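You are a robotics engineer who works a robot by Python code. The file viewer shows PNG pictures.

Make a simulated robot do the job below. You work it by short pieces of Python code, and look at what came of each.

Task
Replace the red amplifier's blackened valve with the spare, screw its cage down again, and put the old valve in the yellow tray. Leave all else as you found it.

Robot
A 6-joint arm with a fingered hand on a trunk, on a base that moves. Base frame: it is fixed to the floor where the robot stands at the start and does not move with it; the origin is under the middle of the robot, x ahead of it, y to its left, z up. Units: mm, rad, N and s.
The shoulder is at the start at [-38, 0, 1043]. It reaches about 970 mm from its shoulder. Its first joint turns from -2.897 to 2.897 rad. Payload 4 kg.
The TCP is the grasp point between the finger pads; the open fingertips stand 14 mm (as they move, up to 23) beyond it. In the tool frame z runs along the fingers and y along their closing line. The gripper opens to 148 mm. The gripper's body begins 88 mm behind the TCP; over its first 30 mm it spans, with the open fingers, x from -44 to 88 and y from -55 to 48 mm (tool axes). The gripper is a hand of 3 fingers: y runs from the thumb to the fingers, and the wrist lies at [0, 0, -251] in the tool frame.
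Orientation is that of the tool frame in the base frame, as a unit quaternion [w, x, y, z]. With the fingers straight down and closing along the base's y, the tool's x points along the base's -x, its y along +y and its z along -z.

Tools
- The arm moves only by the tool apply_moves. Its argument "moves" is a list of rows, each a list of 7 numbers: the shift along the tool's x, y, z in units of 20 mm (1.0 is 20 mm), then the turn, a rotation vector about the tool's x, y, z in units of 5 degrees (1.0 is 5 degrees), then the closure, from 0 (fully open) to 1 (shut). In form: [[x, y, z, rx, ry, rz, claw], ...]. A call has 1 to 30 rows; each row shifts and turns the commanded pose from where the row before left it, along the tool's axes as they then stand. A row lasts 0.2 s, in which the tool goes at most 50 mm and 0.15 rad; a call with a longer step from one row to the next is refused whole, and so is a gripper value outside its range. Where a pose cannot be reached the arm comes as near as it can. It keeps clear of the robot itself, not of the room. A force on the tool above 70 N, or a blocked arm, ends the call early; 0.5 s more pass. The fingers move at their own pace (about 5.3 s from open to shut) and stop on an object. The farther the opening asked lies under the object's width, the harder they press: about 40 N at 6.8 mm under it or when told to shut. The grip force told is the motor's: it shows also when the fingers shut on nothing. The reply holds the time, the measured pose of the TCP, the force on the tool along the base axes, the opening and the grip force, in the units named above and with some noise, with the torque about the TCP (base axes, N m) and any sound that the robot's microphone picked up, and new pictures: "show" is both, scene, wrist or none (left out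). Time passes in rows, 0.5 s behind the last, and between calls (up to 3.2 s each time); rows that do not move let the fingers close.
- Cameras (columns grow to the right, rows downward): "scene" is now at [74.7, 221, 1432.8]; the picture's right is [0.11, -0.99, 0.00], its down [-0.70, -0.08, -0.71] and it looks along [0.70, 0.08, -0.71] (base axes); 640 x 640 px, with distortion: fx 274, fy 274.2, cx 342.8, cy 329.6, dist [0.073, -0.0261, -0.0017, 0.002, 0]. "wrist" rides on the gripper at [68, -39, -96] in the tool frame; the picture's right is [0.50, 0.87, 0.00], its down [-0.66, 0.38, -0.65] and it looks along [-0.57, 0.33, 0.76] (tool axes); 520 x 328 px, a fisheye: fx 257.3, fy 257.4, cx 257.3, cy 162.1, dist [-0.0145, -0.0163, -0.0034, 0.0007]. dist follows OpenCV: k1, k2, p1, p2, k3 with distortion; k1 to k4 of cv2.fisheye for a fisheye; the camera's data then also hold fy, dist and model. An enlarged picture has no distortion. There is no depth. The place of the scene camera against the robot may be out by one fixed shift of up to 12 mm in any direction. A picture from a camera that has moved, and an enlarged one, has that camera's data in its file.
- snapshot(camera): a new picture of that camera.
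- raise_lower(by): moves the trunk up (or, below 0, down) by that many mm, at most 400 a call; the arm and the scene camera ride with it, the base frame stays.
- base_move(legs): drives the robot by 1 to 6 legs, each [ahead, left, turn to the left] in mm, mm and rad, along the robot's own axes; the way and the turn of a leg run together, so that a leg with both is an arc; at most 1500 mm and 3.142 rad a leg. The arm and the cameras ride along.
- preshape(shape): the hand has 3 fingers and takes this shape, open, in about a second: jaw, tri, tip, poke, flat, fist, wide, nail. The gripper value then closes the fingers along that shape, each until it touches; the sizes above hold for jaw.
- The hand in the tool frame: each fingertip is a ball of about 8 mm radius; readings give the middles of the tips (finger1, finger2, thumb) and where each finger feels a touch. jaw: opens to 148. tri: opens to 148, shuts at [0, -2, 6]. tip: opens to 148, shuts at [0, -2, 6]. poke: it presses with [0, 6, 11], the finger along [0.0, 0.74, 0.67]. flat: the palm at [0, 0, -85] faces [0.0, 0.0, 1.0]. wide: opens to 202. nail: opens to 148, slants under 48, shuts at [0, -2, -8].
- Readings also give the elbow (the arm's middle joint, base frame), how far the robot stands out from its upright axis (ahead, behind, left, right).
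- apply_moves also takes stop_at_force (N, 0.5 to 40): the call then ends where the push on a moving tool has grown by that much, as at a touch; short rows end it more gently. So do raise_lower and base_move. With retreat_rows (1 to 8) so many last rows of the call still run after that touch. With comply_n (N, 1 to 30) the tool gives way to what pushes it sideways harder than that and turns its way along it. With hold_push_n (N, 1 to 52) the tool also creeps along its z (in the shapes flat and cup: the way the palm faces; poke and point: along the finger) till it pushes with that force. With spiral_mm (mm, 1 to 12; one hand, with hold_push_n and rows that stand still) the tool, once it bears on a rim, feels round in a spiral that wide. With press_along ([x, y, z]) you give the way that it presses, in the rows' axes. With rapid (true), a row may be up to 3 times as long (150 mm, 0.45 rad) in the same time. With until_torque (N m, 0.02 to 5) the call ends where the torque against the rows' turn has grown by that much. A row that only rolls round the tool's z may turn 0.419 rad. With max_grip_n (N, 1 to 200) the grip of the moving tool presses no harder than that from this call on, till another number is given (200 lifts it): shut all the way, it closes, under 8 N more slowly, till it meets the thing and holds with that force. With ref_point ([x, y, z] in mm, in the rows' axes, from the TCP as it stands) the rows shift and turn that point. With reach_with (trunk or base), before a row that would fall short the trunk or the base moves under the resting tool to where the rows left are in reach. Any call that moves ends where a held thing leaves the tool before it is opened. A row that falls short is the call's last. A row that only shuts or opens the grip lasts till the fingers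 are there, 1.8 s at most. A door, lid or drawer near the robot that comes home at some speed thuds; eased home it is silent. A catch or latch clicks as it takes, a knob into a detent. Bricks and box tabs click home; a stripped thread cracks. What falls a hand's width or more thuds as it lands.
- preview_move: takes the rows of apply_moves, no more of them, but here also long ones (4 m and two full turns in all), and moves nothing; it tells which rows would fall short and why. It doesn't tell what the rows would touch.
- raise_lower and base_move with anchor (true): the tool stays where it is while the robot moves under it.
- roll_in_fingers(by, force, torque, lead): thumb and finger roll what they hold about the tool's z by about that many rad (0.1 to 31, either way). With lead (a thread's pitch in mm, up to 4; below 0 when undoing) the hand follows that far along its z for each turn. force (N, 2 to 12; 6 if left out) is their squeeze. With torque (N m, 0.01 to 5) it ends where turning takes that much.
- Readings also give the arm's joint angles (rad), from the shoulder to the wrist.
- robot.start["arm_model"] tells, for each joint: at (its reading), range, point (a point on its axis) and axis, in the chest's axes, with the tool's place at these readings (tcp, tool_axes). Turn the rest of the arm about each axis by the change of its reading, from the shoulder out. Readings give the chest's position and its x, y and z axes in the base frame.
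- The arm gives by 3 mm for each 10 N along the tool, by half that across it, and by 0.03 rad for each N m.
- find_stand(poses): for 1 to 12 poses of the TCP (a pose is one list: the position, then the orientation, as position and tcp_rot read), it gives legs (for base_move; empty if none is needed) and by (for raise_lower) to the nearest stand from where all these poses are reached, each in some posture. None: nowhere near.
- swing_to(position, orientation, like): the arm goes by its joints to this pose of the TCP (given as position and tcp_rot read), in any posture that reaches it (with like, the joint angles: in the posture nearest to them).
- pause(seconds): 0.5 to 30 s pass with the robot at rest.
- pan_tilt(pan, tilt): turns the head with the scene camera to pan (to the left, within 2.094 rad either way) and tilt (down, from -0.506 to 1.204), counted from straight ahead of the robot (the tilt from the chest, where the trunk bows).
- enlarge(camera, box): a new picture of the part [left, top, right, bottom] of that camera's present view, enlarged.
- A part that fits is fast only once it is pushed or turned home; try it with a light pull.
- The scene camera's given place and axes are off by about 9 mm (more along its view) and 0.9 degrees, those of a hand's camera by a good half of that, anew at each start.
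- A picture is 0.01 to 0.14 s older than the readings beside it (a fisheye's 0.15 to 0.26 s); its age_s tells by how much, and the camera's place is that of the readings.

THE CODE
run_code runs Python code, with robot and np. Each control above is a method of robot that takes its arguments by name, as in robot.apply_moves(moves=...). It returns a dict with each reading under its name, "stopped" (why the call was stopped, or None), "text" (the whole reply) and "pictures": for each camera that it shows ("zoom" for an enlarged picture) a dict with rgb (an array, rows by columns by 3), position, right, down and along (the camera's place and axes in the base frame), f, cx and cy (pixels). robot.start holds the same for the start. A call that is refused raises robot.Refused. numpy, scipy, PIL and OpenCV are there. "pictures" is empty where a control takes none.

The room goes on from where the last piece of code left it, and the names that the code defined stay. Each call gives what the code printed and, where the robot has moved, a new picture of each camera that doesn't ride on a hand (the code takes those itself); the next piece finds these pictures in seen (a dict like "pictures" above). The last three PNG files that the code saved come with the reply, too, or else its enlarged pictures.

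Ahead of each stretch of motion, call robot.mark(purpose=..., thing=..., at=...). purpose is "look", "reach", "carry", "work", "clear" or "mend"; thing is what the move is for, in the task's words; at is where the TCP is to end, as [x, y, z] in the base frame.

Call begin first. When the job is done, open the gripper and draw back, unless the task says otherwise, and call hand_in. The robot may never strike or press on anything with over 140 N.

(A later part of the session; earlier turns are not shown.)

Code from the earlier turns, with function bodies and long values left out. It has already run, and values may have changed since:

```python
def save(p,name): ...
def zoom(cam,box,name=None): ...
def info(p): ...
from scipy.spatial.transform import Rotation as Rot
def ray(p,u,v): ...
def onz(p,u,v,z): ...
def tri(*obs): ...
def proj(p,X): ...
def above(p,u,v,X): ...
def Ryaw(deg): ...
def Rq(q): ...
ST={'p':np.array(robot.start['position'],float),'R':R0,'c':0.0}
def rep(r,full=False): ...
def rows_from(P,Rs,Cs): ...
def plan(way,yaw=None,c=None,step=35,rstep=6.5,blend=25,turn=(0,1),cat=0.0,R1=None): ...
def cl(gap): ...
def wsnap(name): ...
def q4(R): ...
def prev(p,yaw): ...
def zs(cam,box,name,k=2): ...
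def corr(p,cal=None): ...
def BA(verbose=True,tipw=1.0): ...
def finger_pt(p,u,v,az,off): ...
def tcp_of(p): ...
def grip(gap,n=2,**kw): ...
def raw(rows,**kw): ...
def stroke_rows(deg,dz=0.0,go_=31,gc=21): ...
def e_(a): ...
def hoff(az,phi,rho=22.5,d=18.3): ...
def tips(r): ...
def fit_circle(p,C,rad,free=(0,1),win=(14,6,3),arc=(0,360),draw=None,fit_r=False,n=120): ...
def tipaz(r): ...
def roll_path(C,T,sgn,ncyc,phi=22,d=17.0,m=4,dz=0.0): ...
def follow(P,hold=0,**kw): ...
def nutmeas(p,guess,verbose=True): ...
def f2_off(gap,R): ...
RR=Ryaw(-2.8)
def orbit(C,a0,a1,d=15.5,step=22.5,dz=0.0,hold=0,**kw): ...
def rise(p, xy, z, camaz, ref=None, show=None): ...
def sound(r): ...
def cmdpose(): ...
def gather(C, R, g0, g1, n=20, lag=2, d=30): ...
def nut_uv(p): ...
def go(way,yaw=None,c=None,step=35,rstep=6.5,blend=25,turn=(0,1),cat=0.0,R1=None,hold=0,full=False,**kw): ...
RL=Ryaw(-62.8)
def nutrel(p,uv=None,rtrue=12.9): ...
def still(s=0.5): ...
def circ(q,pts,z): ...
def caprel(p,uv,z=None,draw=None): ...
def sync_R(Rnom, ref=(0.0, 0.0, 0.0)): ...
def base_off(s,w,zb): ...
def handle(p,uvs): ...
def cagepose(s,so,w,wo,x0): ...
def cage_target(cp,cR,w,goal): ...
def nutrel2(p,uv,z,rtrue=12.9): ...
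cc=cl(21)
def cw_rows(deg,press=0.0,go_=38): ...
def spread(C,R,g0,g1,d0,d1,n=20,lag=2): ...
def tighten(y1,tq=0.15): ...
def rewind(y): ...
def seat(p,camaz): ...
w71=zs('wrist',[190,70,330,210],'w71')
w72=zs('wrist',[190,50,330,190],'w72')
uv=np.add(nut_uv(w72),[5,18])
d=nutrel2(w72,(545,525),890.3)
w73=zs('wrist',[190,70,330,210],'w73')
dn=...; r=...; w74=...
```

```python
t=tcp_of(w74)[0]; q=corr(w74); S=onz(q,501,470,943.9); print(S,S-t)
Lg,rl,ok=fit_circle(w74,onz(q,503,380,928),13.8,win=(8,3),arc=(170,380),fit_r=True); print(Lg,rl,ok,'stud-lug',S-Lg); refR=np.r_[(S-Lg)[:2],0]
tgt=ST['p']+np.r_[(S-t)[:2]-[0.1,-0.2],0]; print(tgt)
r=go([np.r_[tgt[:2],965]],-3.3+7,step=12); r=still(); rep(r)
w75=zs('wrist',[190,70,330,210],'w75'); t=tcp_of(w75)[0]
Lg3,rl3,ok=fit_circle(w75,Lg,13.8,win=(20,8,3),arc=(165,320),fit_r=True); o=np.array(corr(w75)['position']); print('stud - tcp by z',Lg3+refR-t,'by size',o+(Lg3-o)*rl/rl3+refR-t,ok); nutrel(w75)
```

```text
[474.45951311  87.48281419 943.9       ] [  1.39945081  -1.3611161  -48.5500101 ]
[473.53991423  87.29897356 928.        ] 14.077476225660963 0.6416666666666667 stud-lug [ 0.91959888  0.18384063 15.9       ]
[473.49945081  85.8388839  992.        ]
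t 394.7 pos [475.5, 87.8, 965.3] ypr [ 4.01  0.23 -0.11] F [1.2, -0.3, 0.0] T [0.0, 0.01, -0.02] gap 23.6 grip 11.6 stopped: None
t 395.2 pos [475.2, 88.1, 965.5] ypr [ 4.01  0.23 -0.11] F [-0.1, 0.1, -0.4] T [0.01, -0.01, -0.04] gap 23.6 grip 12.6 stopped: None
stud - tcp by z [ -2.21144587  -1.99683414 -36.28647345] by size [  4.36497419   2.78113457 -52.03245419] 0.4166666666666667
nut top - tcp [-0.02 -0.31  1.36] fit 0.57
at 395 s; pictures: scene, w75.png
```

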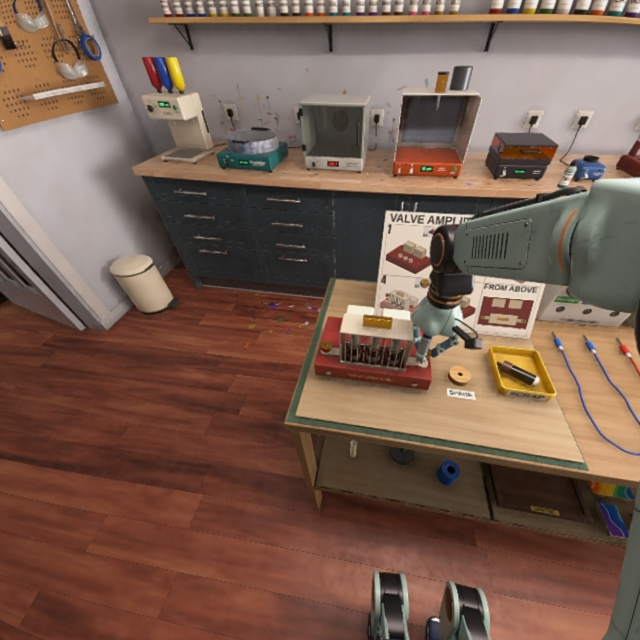

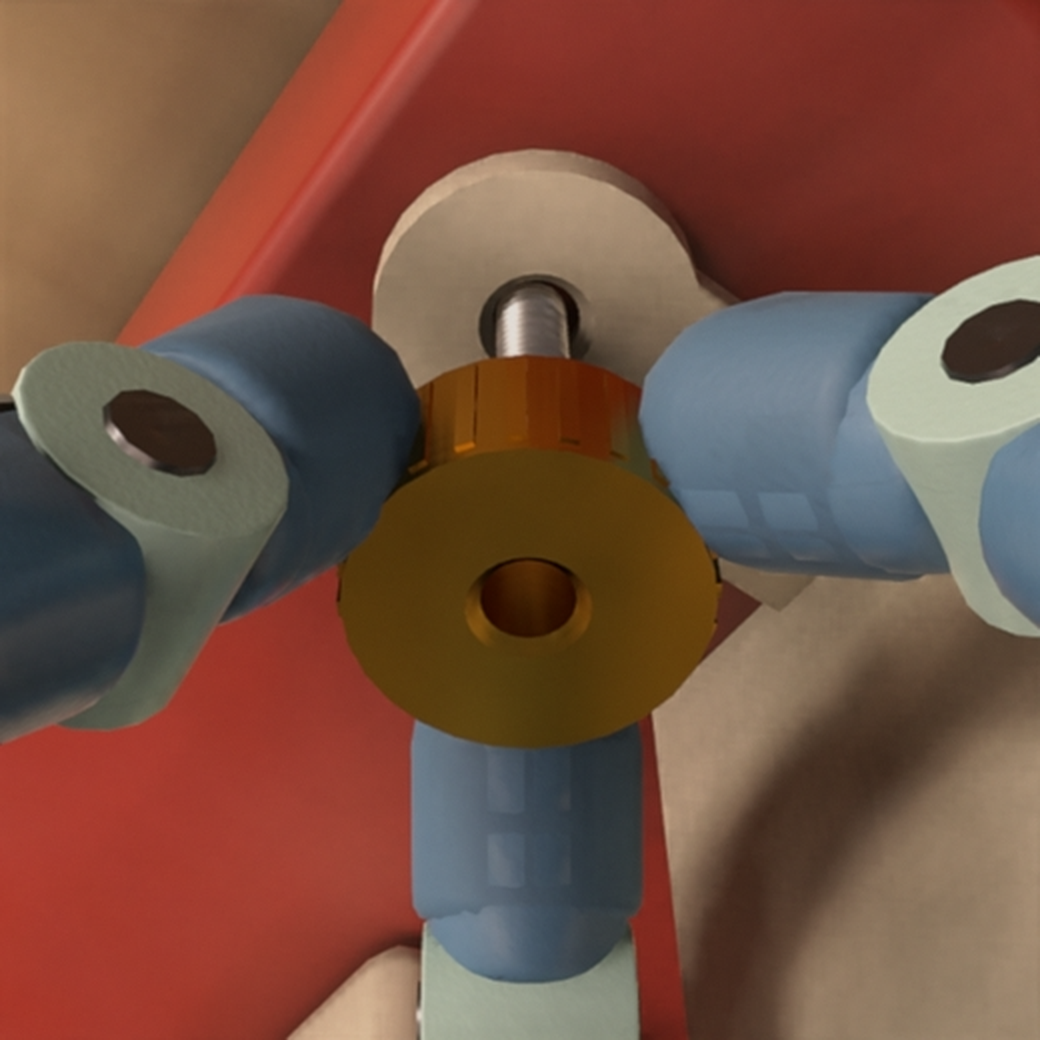

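```python
H1,r1,ok1=fit_circle(w74,onz(corr(w74),503,380,928),5,win=(5,3),arc=(100,315),fit_r=True)
H2_,r2_,ok2=fit_circle(w75,onz(corr(w75),535,326,928),5,win=(5,3),arc=(110,320),fit_r=True)
off=(H2_+S-H1-tcp_of(w75)[0])[:2]-[0.0,-0.3]; print(H1,r1,ok1,H2_,r2_,ok2,off)
assert np.linalg.norm(off)<2.5
p0=ST['p']+np.r_[off*0.9,0]
r=go([p0+[0,0,-2],np.r_[p0[:2],944]],step=1.6,blend=1,stop_at_force=3); r=still(); rep(r); tips(r)
w76=zs('wrist',[190,70,330,210],'w76'); nutrel(w76); print(tcp_of(w76)[0])
```

```text
[473.52238518  87.38401137 928.        ] 4.918664411330644 0.8333333333333334 [472.15248009  88.47165914 928.        ] 4.875883628404277 0.7833333333333333 [-0.77368623  0.5411594 ]
t 398.3 pos [474.4, 87.3, 948.9] ypr [ 4.01  0.23 -0.11] F [0.2, -0.3, 1.9] T [-0.02, -0.02, 0.03] gap 23.6 grip 12.4 stopped: stopped in row 13: the force on the tool changed by as much as was asked; the commanded pose now lies on the row's line, as far along as the tool got
now at [472.8  86.3 948.2] read [472.1  87.2 948.2]
t 398.8 pos [474.4, 87.3, 948.9] ypr [ 4.01  0.23 -0.11] F [0.8, 0.3, 1.4] T [-0.02, -0.01, -0.03] gap 23.6 grip 12.1 stopped: None
[[15.1, 8.9, 5.4], [-15.6, 8.5, 4.9], [-0.1, -17.6, 5.0]] [[11.1, 6.1, 5.6], [-10.5, 5.9, 5.4], [0.1, -12.7, 5.6]] [0.07, -0.22, 0.59] [17.5 17.8 17.6]
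nut top - tcp [ 0.27 -0.05  1.11] fit 0.68
[473.52180688  86.69553871 948.92051528]
at 399 s; pictures: scene, w76.png
```

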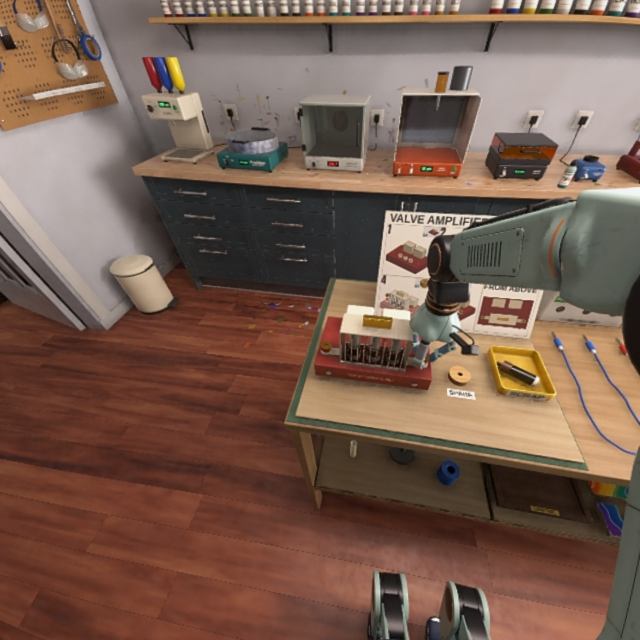

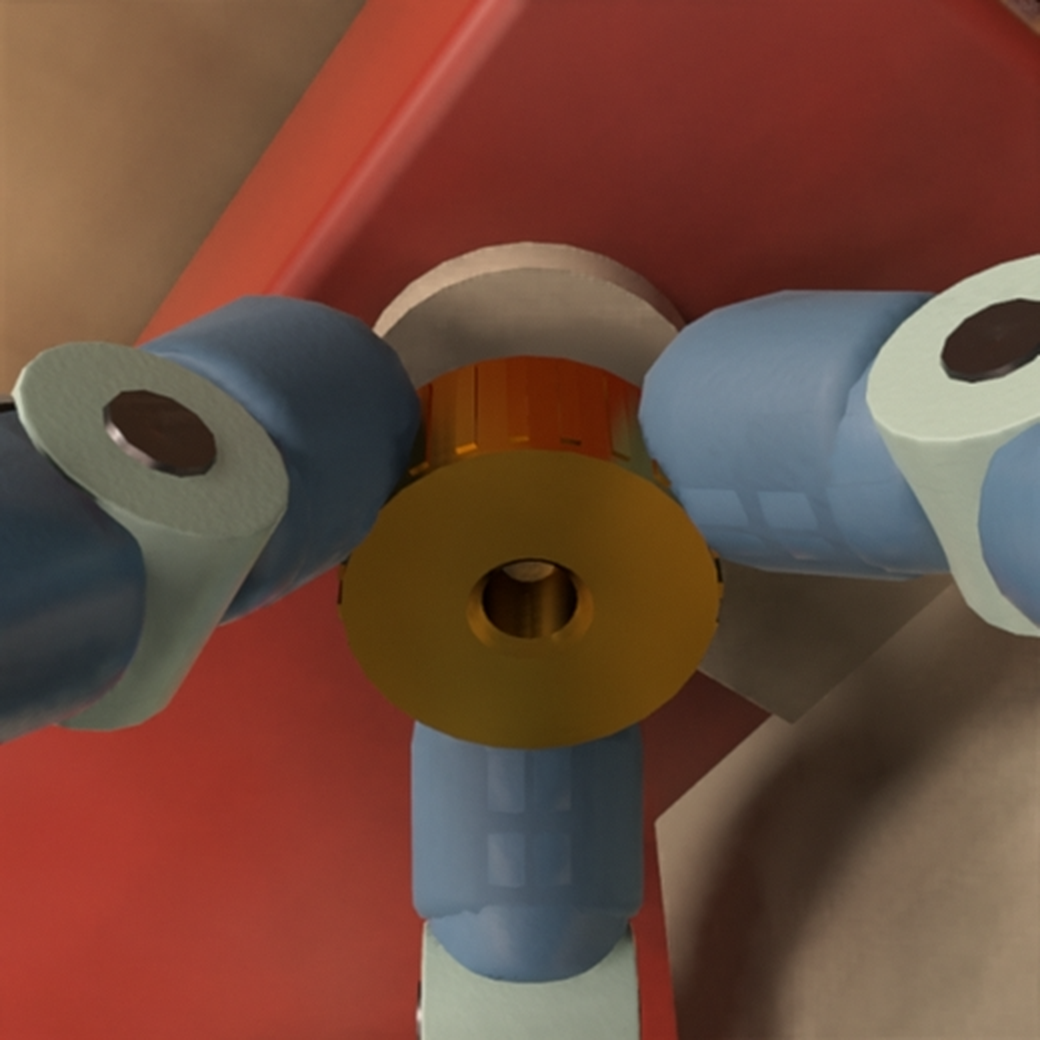

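```python
robot.mark(purpose='work',thing="screw the right thumb nut down on the cage",at=[473,88,944])
r=raw([[0,0,0.9/20,0,0,0,cc]]+[[0,0,0,0,0,15/5/2,cc]]*2+[[0,0,0,0,0,0,cc]]+cw_rows(16,1.0)*2+[[0,0,0,0,0,0,cc]]); rep(r); sound(r); tips(r)
w77=zs('wrist',[190,70,330,210],'w77')
r=raw([[0,0,-1.5/20,0,0,0,cc]]*2+[[0,0,0,0,0,0,cc]]*4); rep(r); sound(r); tips(r)
w78=zs('wrist',[190,70,330,210],'w78'); d=nutrel(w78)
```

```text
t 407.3 pos [474.5, 87.3, 946.7] ypr [-11.02   0.21  -0.25] F [-0.5, 0.2, 0.0] T [0.01, -0.01, 0.0] gap 23.5 grip 11.6 stopped: None
[[15.1, 8.5, 5.1], [-15.6, 8.5, 4.9], [-0.1, -17.6, 5.0]] [[11.2, 6.8, 4.8], [-11.7, 6.5, 4.5], [0.6, -13.2, 5.0]] [0.01, -0.11, 0.16] [17.3 17.8 17.6]
t 408.6 pos [475.4, 87.2, 947.6] ypr [-11.02   0.32  -0.26] F [-1.1, 0.3, -6.8] T [0.04, -0.01, -0.02] gap 23.0 grip 11.7 stopped: None
[[15.1, 8.5, 5.1], [-15.6, 8.5, 4.9], [-0.1, -17.6, 5.0]] [[9.7, 6.3, 4.6], [-12.2, 5.2, 5.5], [1.1, -12.7, 4.7]] [-0.29, 0.18, -6.11] [17.3 17.8 17.6]
nut top - tcp [0.26 0.17 1.33] fit 0.72
at 409 s; pictures: scene, w77.png, w78.png
```

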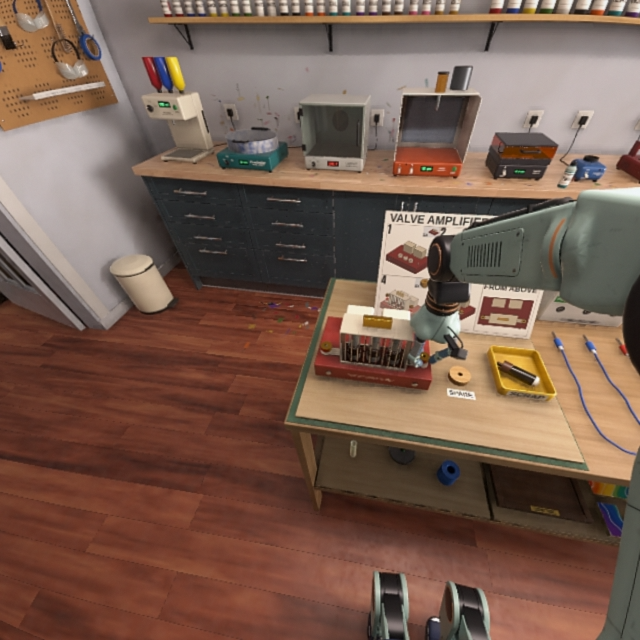

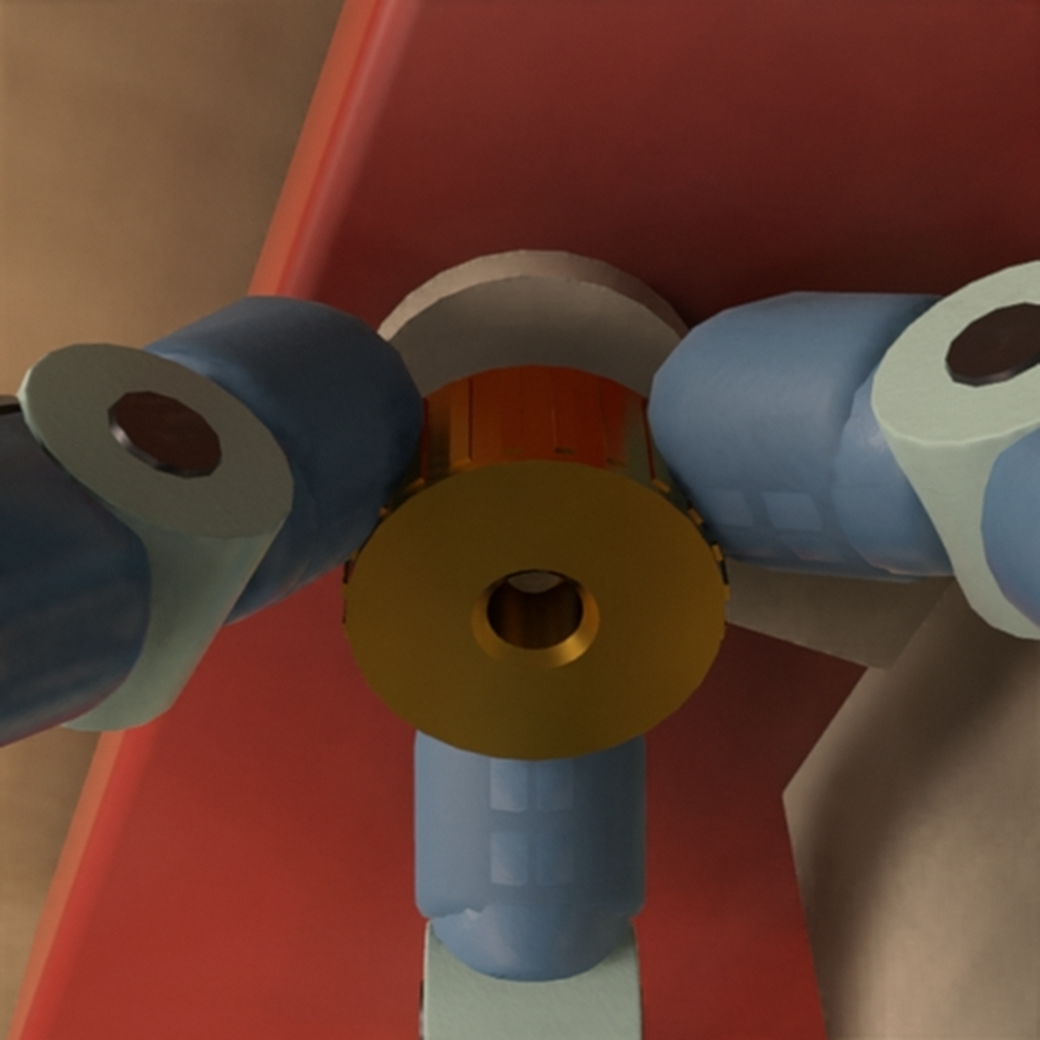

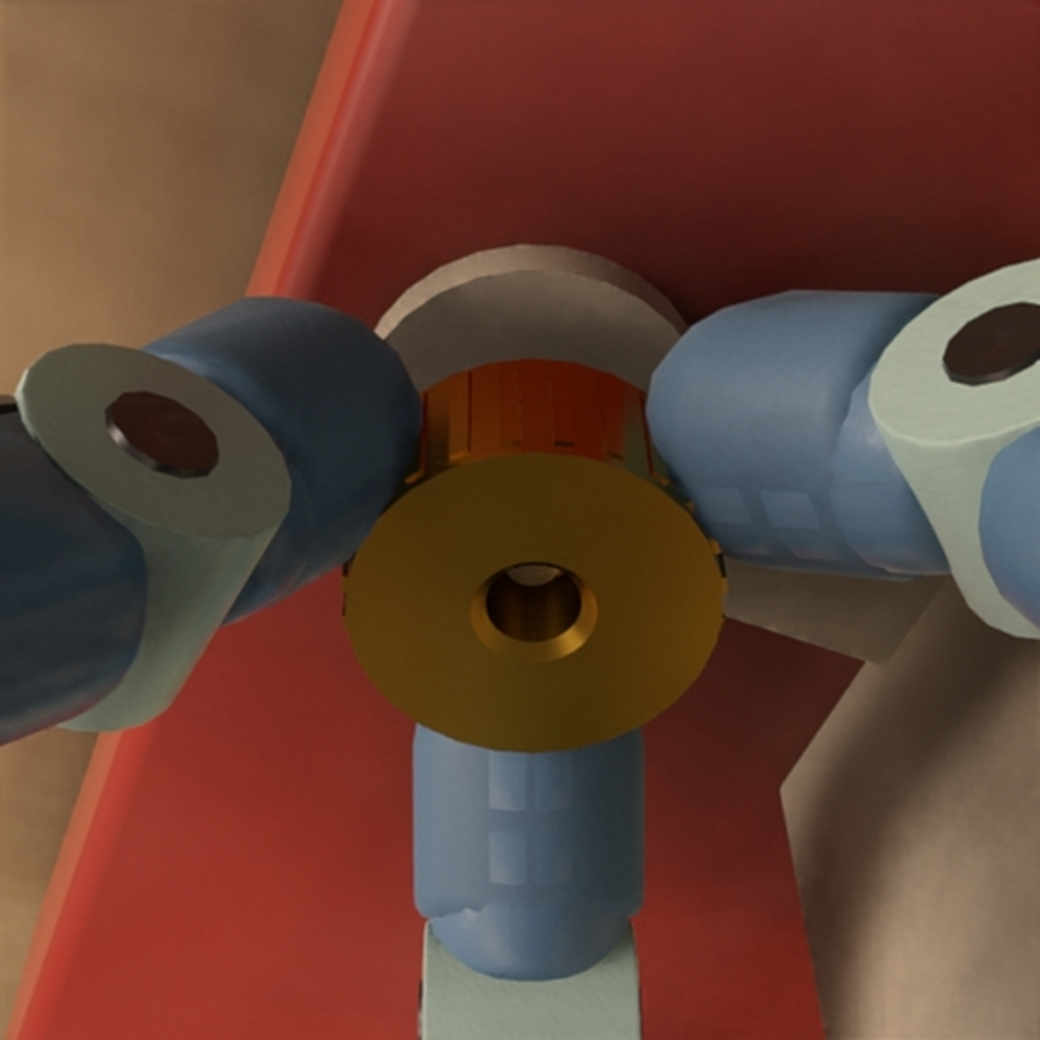

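```python
CR=np.r_[ST['p'][:2]+d[:2],946.0]; print(CR); RR=Ryaw(-3.3)
r=raw([[0,0,2.5/20,0,0,0,cc],[0,0,0,0,0,0,cl(40)]])
r=spread(CR,RR,38,148,27.4,27); rep(r)
for k in range(3):
    r=orbit(CR,27,27-720,d=13.3,step=24); sound(r); rep(r); CR[2]=945.3
    if r['stopped'] or np.linalg.norm(r['contact_force'])>13: break
r=still(); w79=zs('wrist',[220,175,305,260],'w79')
for xy in ([473,88],[472,87],[474,88.5]): h,_=rise(w79,xy,945.5,207,refR)
```

```text
[473.06226573  86.4932842  946.        ]
t 414.5 pos [425.6, 62.3, 945.1] ypr [-3.09  0.23 -0.12] F [-0.4, 1.0, -0.8] T [-0.01, 0.0, -0.01] gap 147.3 grip 0.1 stopped: None
t 421.0 pos [413.1, 58.1, 946.2] ypr [-2.29 -0.   -0.11] F [3.9, 6.1, 1.2] T [0.05, -0.08, 0.31] gap 147.9 grip 0.0 stopped: None
t 427.5 pos [413.1, 57.7, 946.4] ypr [-2.29 -0.11  0.  ] F [2.7, 5.4, 2.0] T [0.07, -0.07, 0.32] gap 147.8 grip 0.1 stopped: None
t 434.0 pos [413.1, 58.9, 944.3] ypr [-2.18  0.    0.  ] F [0.7, 5.7, -0.2] T [0.03, -0.03, 0.32] gap 148.0 grip 0.0 stopped: None
lug [473.19  85.94 924.  ] 0.88 nut [475.14  86.69 945.5 ] 0.58 top 946.32 side -0.02
lug [473.19  85.94 924.  ] 0.88 nut [475.14  86.69 945.5 ] 0.58 top 946.32 side -0.02
lug [473.19  85.94 924.  ] 0.88 nut [475.14  86.69 945.5 ] 0.58 top 946.32 side -0.02
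at 435 s; pictures: scene, w79.png
```

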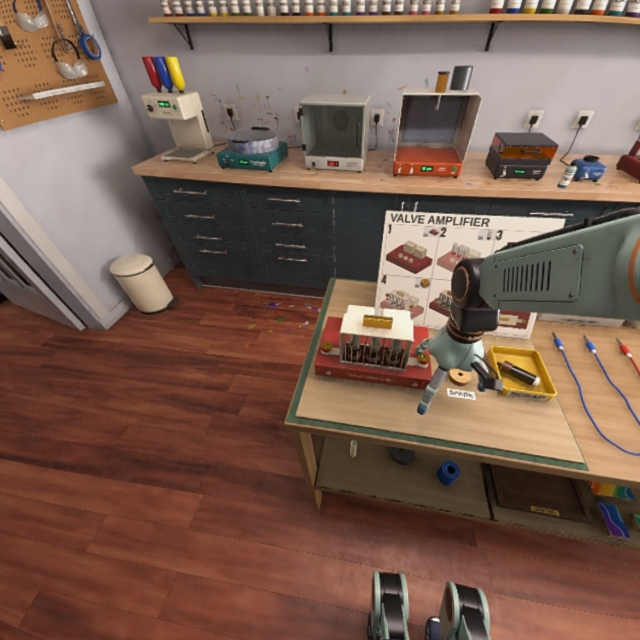

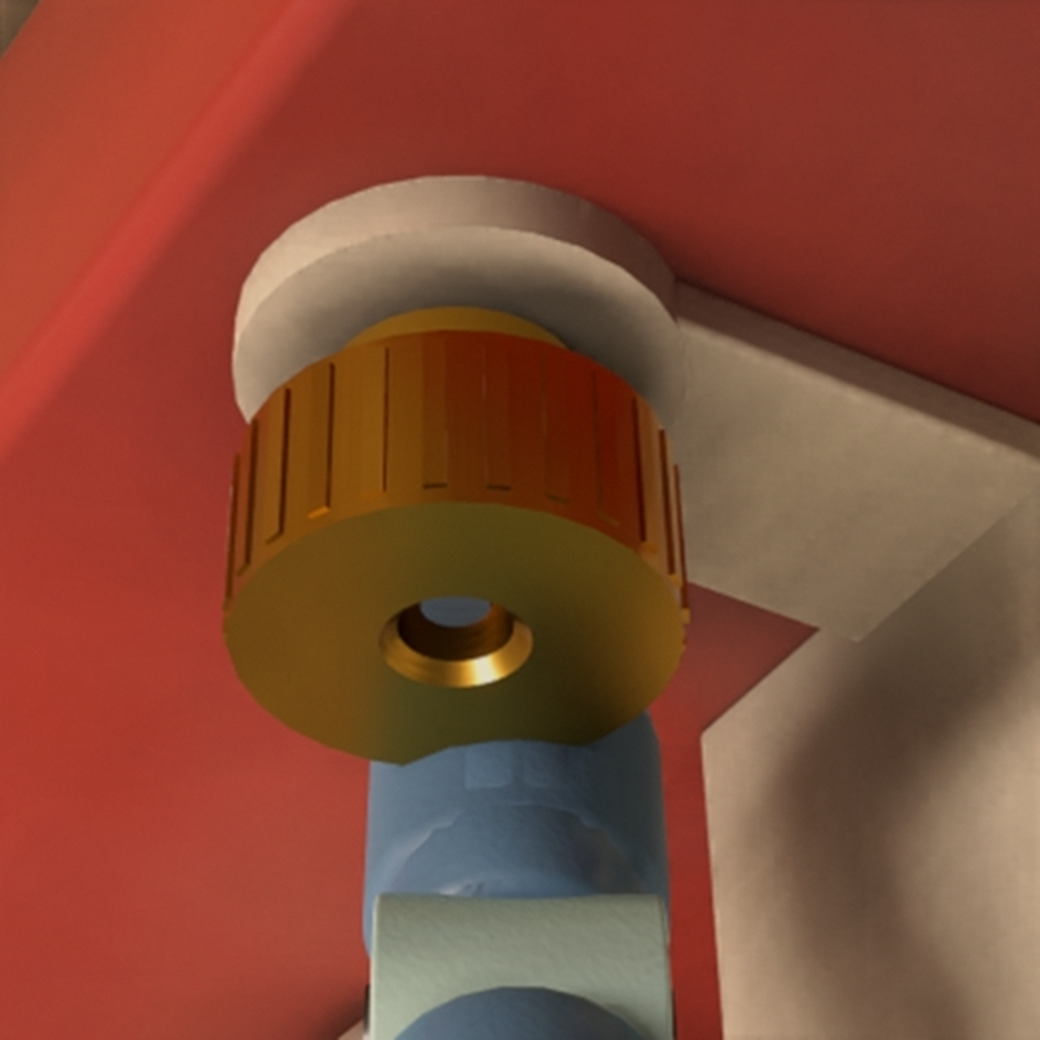

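```python
for k in range(2):
    r=orbit(CR,27,27-360,d=12.5,step=24); sound(r); r=still(); rep(r)
    w80=zs('wrist',[220,175,305,260],'w80'); h,_=rise(w80,[473,86.5],945,207,refR)
    if h<945.65: break
r=gather(np.r_[CR[:2],943.3],RR,148,42); r=still(); rep(r); tips(r)
w81=zs('wrist',[190,70,330,210],'w81'); d=nutrel(w81); print(seat(w81,207))
```

```text
t 439.3 pos [413.8, 58.6, 946.5] ypr [-2.18 -0.11  0.12] F [3.1, 7.9, 2.0] T [0.07, -0.12, 0.44] gap 147.9 grip 0.1 stopped: None
lug [472.99  88.57 924.  ] 0.78 nut [472.39  88.19 947.  ] 0.7 top 945.88 side -0.2
t 443.3 pos [404.6, 44.7, 949.3] ypr [-5.16 -0.35 -0.1 ] F [-22.2, -31.3, 12.1] T [0.03, -0.53, -1.3] gap 146.5 grip 0.1 stopped: None
lug [472.66  88.28 924.  ] 0.72 nut [474.4   89.16 945.  ] 0.55 top 945.69 side -0.21
t 449.0 pos [473.2, 86.1, 943.0] ypr [-2.86  0.23 -0.01] F [-0.3, 0.8, 0.5] T [-0.01, 0.0, 0.06] gap 42.0 grip 0.0 stopped: None
[[25.3, 14.2, 5.6], [-24.3, 14.0, 5.2], [0.0, -28.5, 6.2]] None [0.07, 0.27, 0.25] [29.  28.  28.5]
nut top - tcp [0.69 0.81 2.64] fit 0.72
(np.float64(2.095), np.float64(2.011))
at 449 s; pictures: scene, w80.png, w81.png
```

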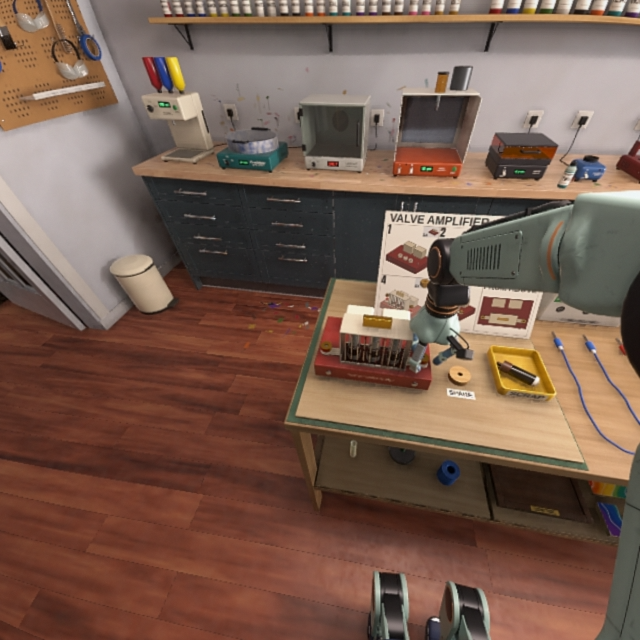

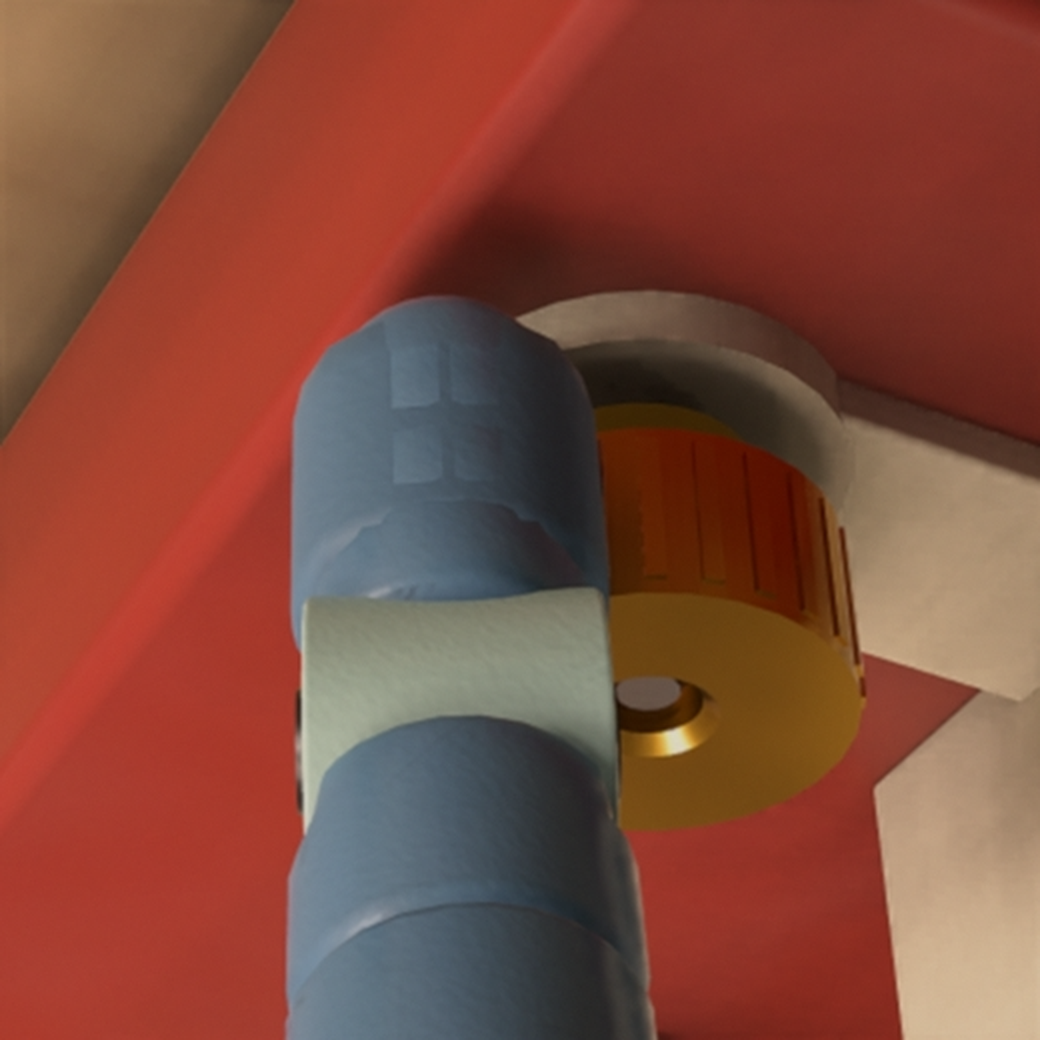

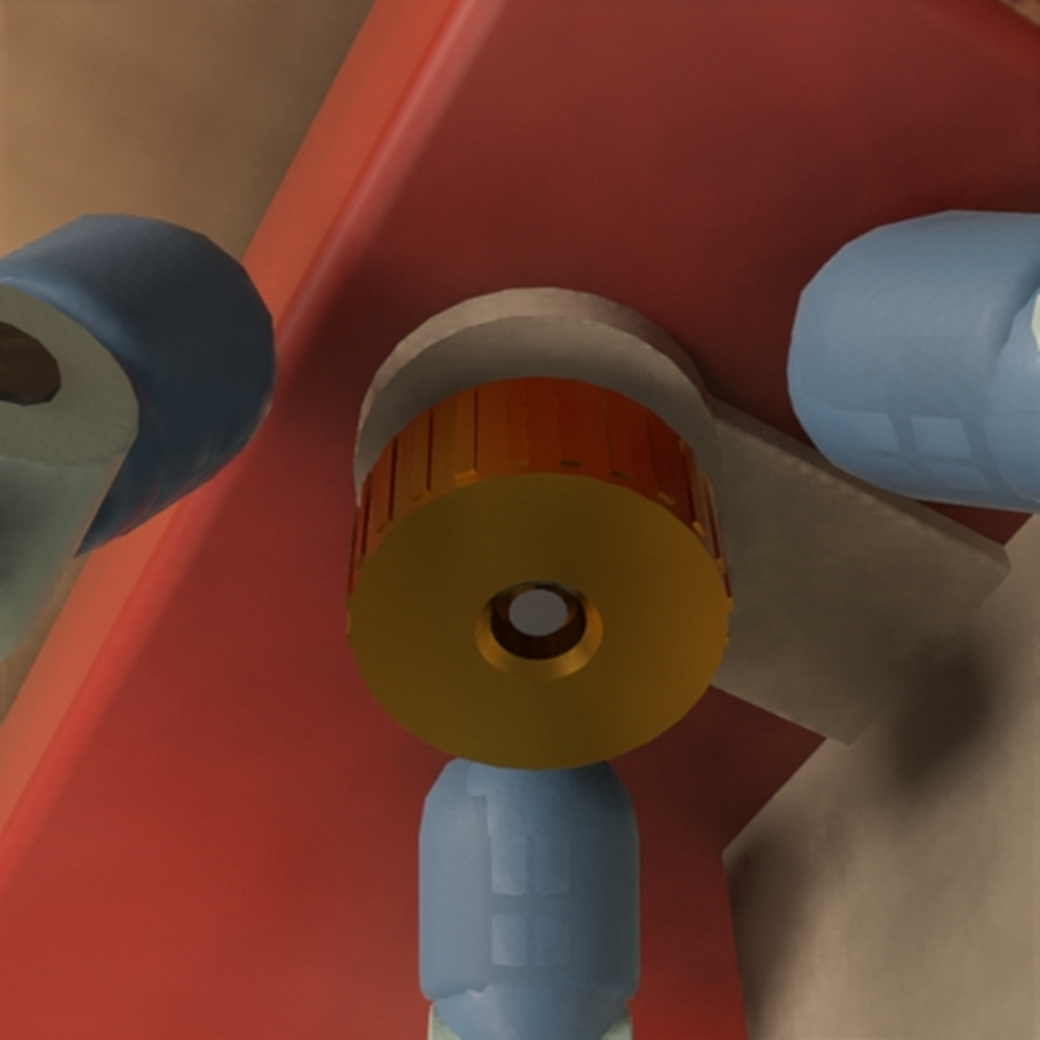

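```python
sF=zoom('scene',[310,285,440,415],'sF.png')
print(cmdpose()-ST['p'])
```

```text
[ 1.60902677  0.25373801 -0.63333333]
at 449 s; pictures: scene, sF.png
```

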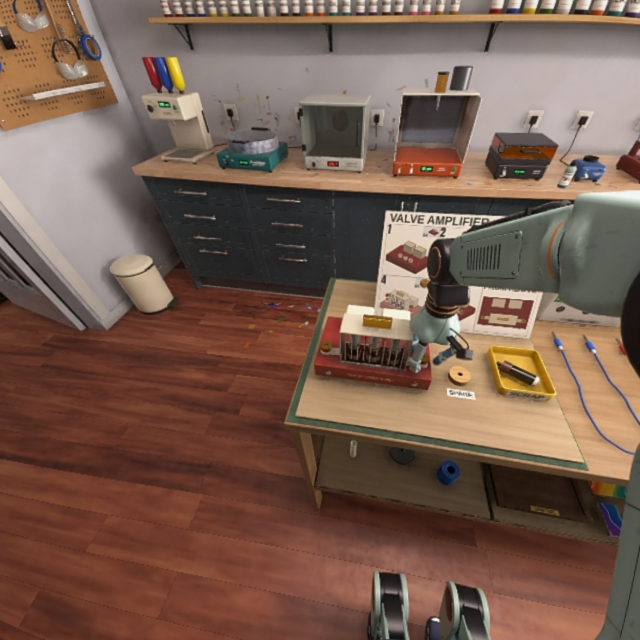

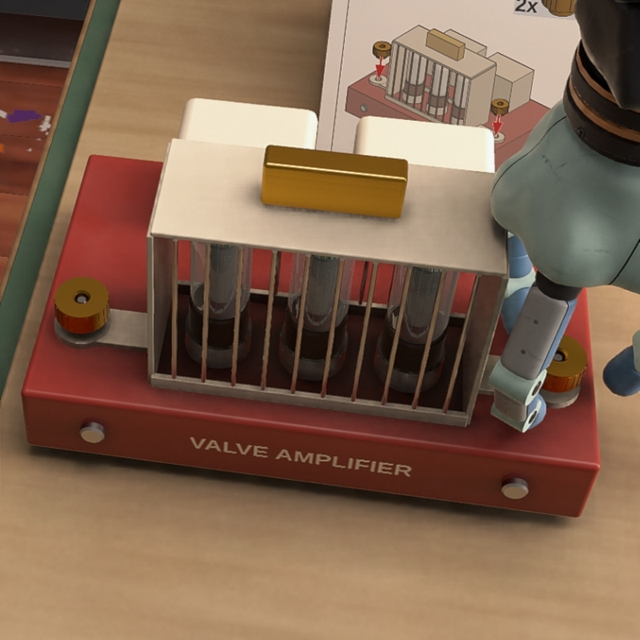

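```python
r=go([ST['p']+np.r_[d[:2],0]],-3.3+8,cl(36),step=3)
for k in range(8):
    if k: rewind(-3.3+8)
    r=tighten(-3.3-8.5,0.19); r2=still(); sound(r2); tq=(r['ft_torque'][2]+r2['ft_torque'][2])/2; print(k,'torque',tq,r2.get('mean force'))
    if r['stopped'] or tq>0.15 or np.linalg.norm(r2['mean force'])>8: break
w82=zs('wrist',[190,70,330,210],'w82'); print(seat(w82,198))
```

```text
t 450.0 pos [472.9, 86.5, 941.8] ypr [ 5.16  0.12 -0.11] F [0.4, -0.4, 0.0] T [-0.01, 0.02, 0.01] gap 33.3 grip 0.1 stopped: None
gripped T [0.02, 0.01, -0.01] 13.0 [-0.25, 0.1, -0.18]
t 452.7 pos [473.8, 87.9, 943.2] ypr [-11.36   0.22  -0.14] F [-0.3, 0.6, 0.7] T [0.02, 0.03, 0.03] gap 23.1 grip 12.5 stopped: None
0 torque 0.035 [0.26, -0.18, -0.15]
gripped T [0.01, -0.03, 0.05] 17.6 [0.13, -0.26, 0.14]
t 458.4 pos [474.5, 87.6, 943.3] ypr [-11.14   0.33  -0.15] F [-0.5, -0.7, -1.8] T [0.02, -0.01, 0.03] gap 25.7 grip 17.4 stopped: None
1 torque 0.004999999999999999 [-1.1, -0.14, -1.47]
gripped T [0.03, -0.01, -0.03] 17.9 [-0.17, 0.64, -0.22]
t 465.0 pos [476.4, 88.8, 942.6] ypr [-11.48   0.46  -0.05] F [1.9, 0.5, -2.6] T [-0.01, -0.04, 0.06] gap 23.5 grip 16.8 stopped: None
2 torque 0.065 [1.97, -0.01, -2.19]
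gripped T [0.0, -0.02, 0.01] 17.2 [0.17, -0.73, -0.11]
t 471.9 pos [475.5, 87.8, 943.5] ypr [-11.48   0.33  -0.15] F [-3.2, -0.3, -1.6] T [0.0, 0.04, 0.05] gap 26.1 grip 24.4 stopped: None
3 torque 0.07 [-2.67, -0.2, -1.34]
gripped T [-0.03, 0.0, -0.02] 9.6 [-0.18, -0.41, 0.11]
t 478.0 pos [475.5, 88.0, 941.1] ypr [-11.25   0.32  -0.26] F [-0.5, -0.5, 0.6] T [-0.02, 0.03, 0.04] gap 23.7 grip 14.2 stopped: None
4 torque 0.025 [-0.51, -0.61, -0.15]
gripped T [0.04, 0.0, 0.05] 17.2 [-0.28, 0.18, -0.34]
t 484.2 pos [475.5, 88.0, 941.2] ypr [-11.36   0.22  -0.14] F [-1.0, 0.5, -2.7] T [0.04, 0.0, 0.13] gap 23.7 grip 17.6 stopped: None
5 torque 0.12 [-0.93, -0.43, -3.57]
gripped T [0.0, 0.01, 0.0] 11.6 [-0.53, -0.16, 0.24]
t 490.5 pos [474.6, 88.3, 942.9] ypr [-11.25   0.22  -0.14] F [-0.1, -0.6, 0.2] T [0.01, 0.01, 0.07] gap 23.7 grip 15.6 stopped: None
6 torque 0.07 [-0.95, -0.01, -0.51]
gripped T [0.01, -0.03, 0.01] 25.1 [1.03, 0.17, -0.07]
t 496.9 pos [475.4, 86.7, 942.1] ypr [-11.36   0.1   -0.13] F [4.0, 1.1, 0.0] T [0.02, 0.02, 0.09] gap 26.3 grip 25.0 stopped: None
7 torque 0.09 [2.7, -0.26, 0.39]
(np.float64(1.678), np.float64(1.724))
at 497 s; pictures: scene, w82.png
```

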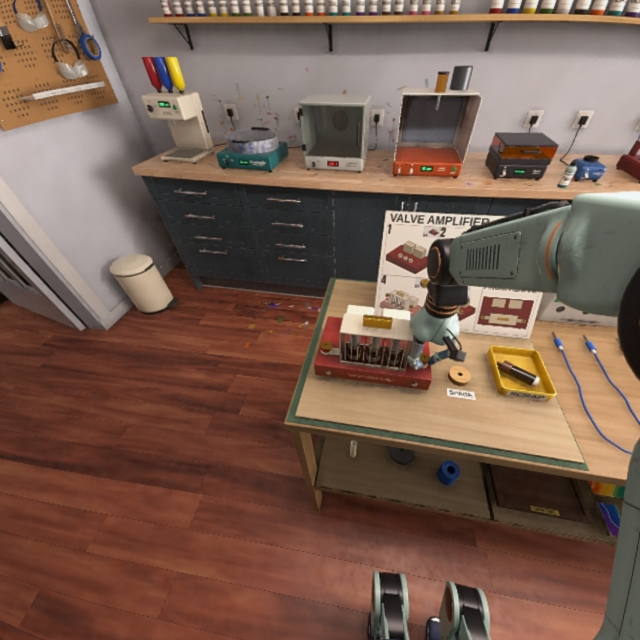

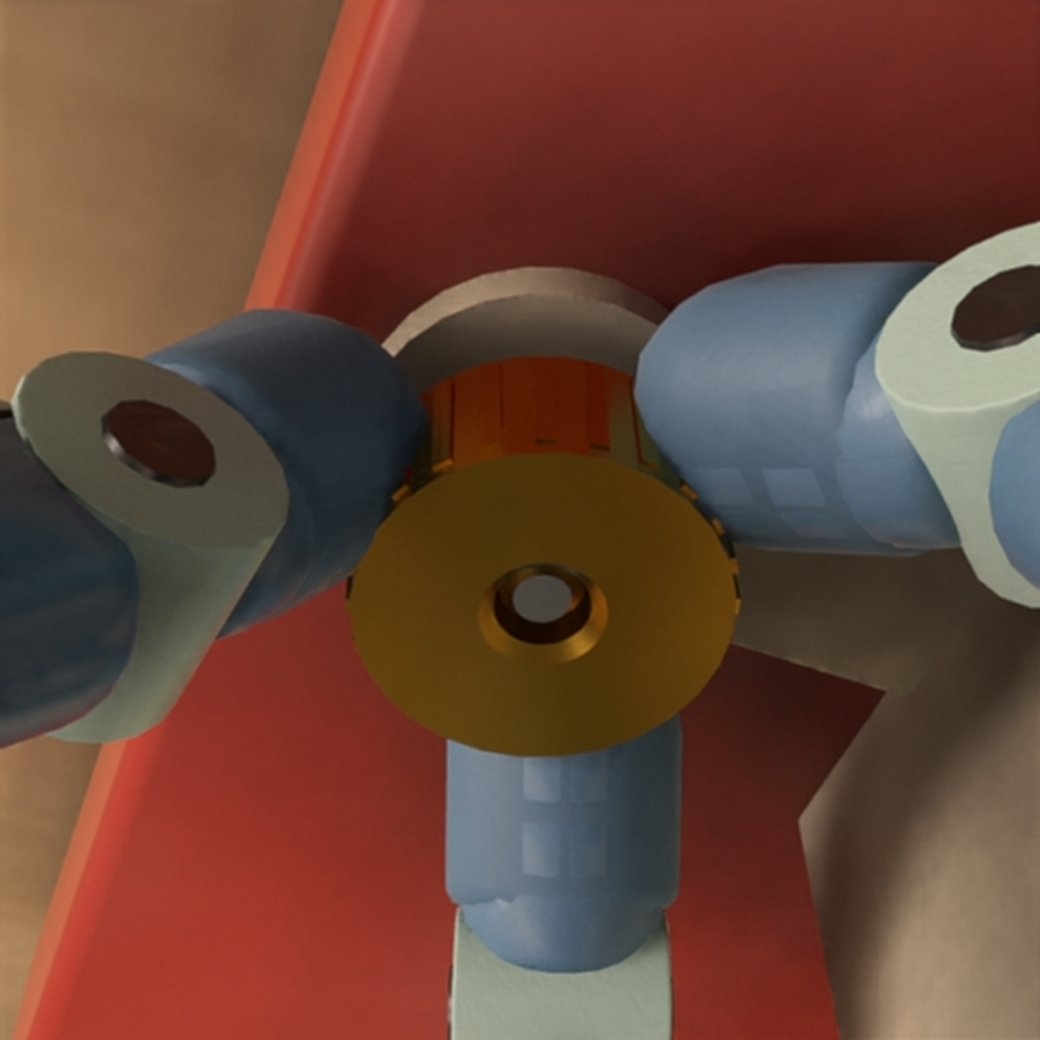

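```python
robot.mark(purpose='clear',thing="right thumb nut",at=[380,20,1120])
r=grip(41,3)
print(tips(r))
print(ST)
print(r['text'])
```

```text
[[24.9, 14.2, 6.3], [-24.4, 13.7, 5.9], [0.2, -27.7, 5.6]] None [0.84, 0.01, -0.65] [28.7 28.  27.7]
None
{'p': array([473.74993242,  87.30757042, 943.3       ]), 'R': Rotation.from_matrix(array([[-9.78867389e-01,  2.04496052e-01, -2.89666627e-81],
                            [ 2.04496052e-01,  9.78867389e-01, -1.18874121e-82],
                            [ 2.81114286e-81, -7.08718815e-82, -1.00000000e+00]])), 'c': 0.722972972972973}
clock: 498.9
position: [475.2, 86.6, 942.2]
tcp_rot: [-0.001, 0.1, 0.995, -0.001]
contact_force: [0.1, -0.2, 1.0]
mean force: [0.84, 0.01, -0.65]
ft_torque: [0.04, 0.01, -0.01]
finger_gap: 41.9
grip_force: 0.0
shape: jaw
fingertips: [[24.9, 14.2, 6.3], [-24.4, 13.7, 5.9], [0.2, -27.7, 5.6]]
joint angles: [-0.182, 0.318, 0.0, 1.662, -0.038, 0.984, -1.173]
elbow: [171.4, 28.1, 1354.6]
joints allow a turn about the tool's z of: [4.189, -1.745]
trunk travel left (down, up): [-194.0, 122.0]
robot x, y, heading: [-0.8, -2.7, -0.001]
stands out: [542.0, 310.0, 331.0, 260.0]
chest position: [-66.4, 0.5, 1048.4]
chest axes: [[0.9835, 0.0, -0.1809], [0.0, 1.0, 0.0], [0.1809, 0.0, 0.9835]]
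head pan, tilt: [0.112, 0.787]
at 499 s; pictures: scene
```

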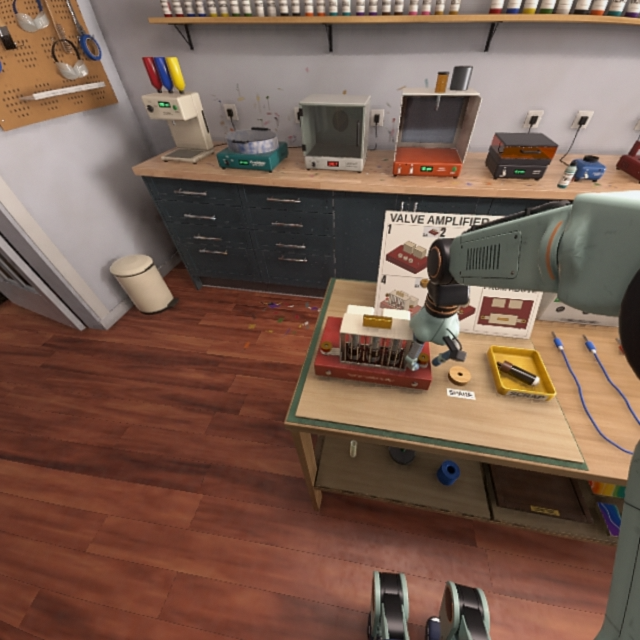

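```python
r=go([ST['p']+np.array([0,-2,30])],R1=RR,step=20,turn=(0,0.7))
tips(r)
if not r['stopped']:
    r=go([[472,80,1075],[380,20,1120]],c=0.0,cat=0.6,step=40)
    tips(r)
print(r['text'])
```

```text
t 500.0 pos [475.4, 85.6, 973.1] ypr [-3.09 -0.   -0.11] F [-0.5, 0.3, 0.4] T [0.05, 0.0, -0.01] gap 42.7 grip 0.0 stopped: None
[[24.9, 14.2, 6.3], [-24.4, 13.7, 5.9], [0.1, -29.2, 5.2]] None None [28.7 28.  29.2]
t 501.9 pos [381.3, 20.5, 1121.7] ypr [-2.64 -0.01 -0.23] F [-0.3, 0.1, 0.1] T [-0.01, 0.0, -0.02] gap 147.4 grip 0.0 stopped: None
[[70.5, 41.0, 5.5], [-70.7, 41.7, 5.5], [-0.3, -81.8, 6.5]] None None [81.6 82.1 81.8]
clock: 501.9
position: [381.3, 20.5, 1121.7]
tcp_rot: [0.0, 0.023, 1.0, -0.002]
contact_force: [-0.3, 0.1, 0.1]
ft_torque: [-0.01, 0.0, -0.02]
finger_gap: 147.4
grip_force: 0.0
shape: jaw
fingertips: [[70.5, 41.0, 5.5], [-70.7, 41.7, 5.5], [-0.3, -81.8, 6.5]]
joint angles: [-0.061, -0.082, 0.0, 1.696, -0.016, 1.344, -1.459]
elbow: [34.9, -0.1, 1413.8]
joints allow a turn about the tool's z of: [4.363, -1.396]
trunk travel left (down, up): [-194.0, 122.0]
robot x, y, heading: [-0.8, -2.7, -0.001]
stands out: [467.0, 310.0, 331.0, 260.0]
chest position: [-66.4, 0.5, 1048.4]
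chest axes: [[0.9835, 0.0, -0.1809], [0.0, 1.0, 0.0], [0.1809, 0.0, 0.9835]]
head pan, tilt: [0.112, 0.787]
at 502 s; pictures: scene
```

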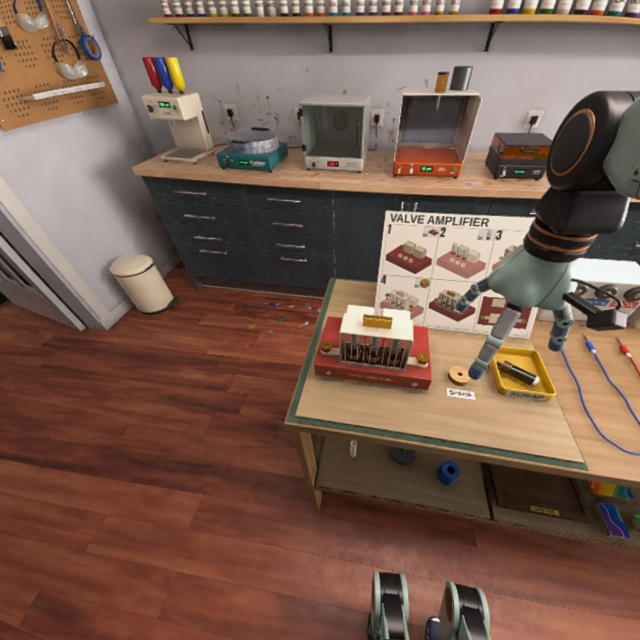

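```python
zoom('scene',[310,285,440,415],'f1.png')
zoom('scene',[440,305,570,435],'f2.png')
zoom('scene',[372,195,542,365],'f3.png')
```

```text
at 502 s; pictures: f1.png, f2.png, f3.png
```

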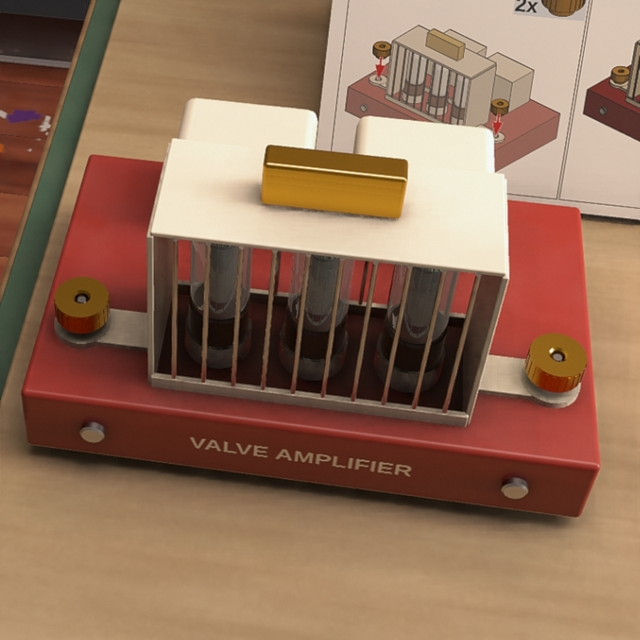

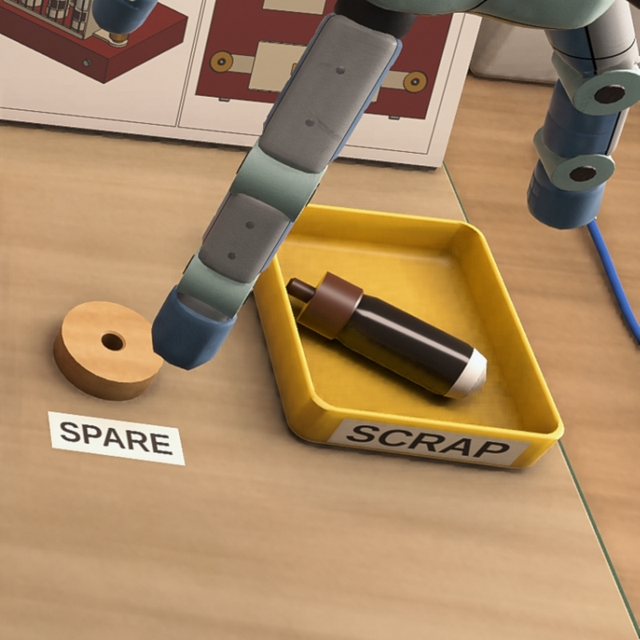

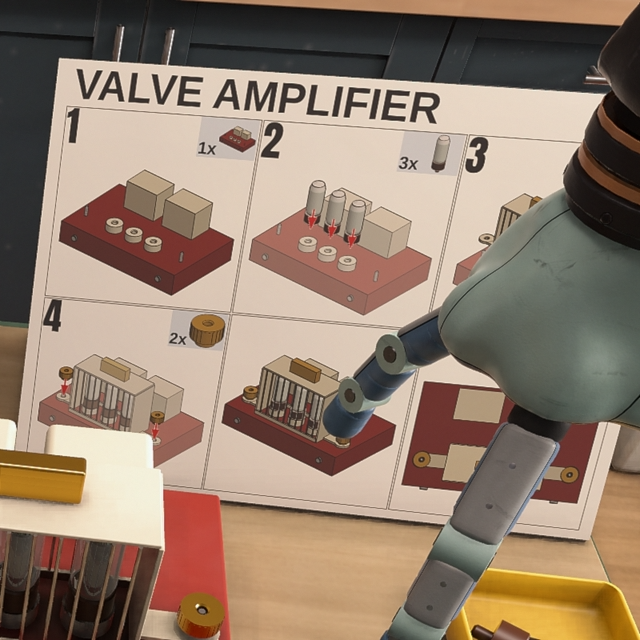

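Request:
hand_in()

```text
Handed in.
```

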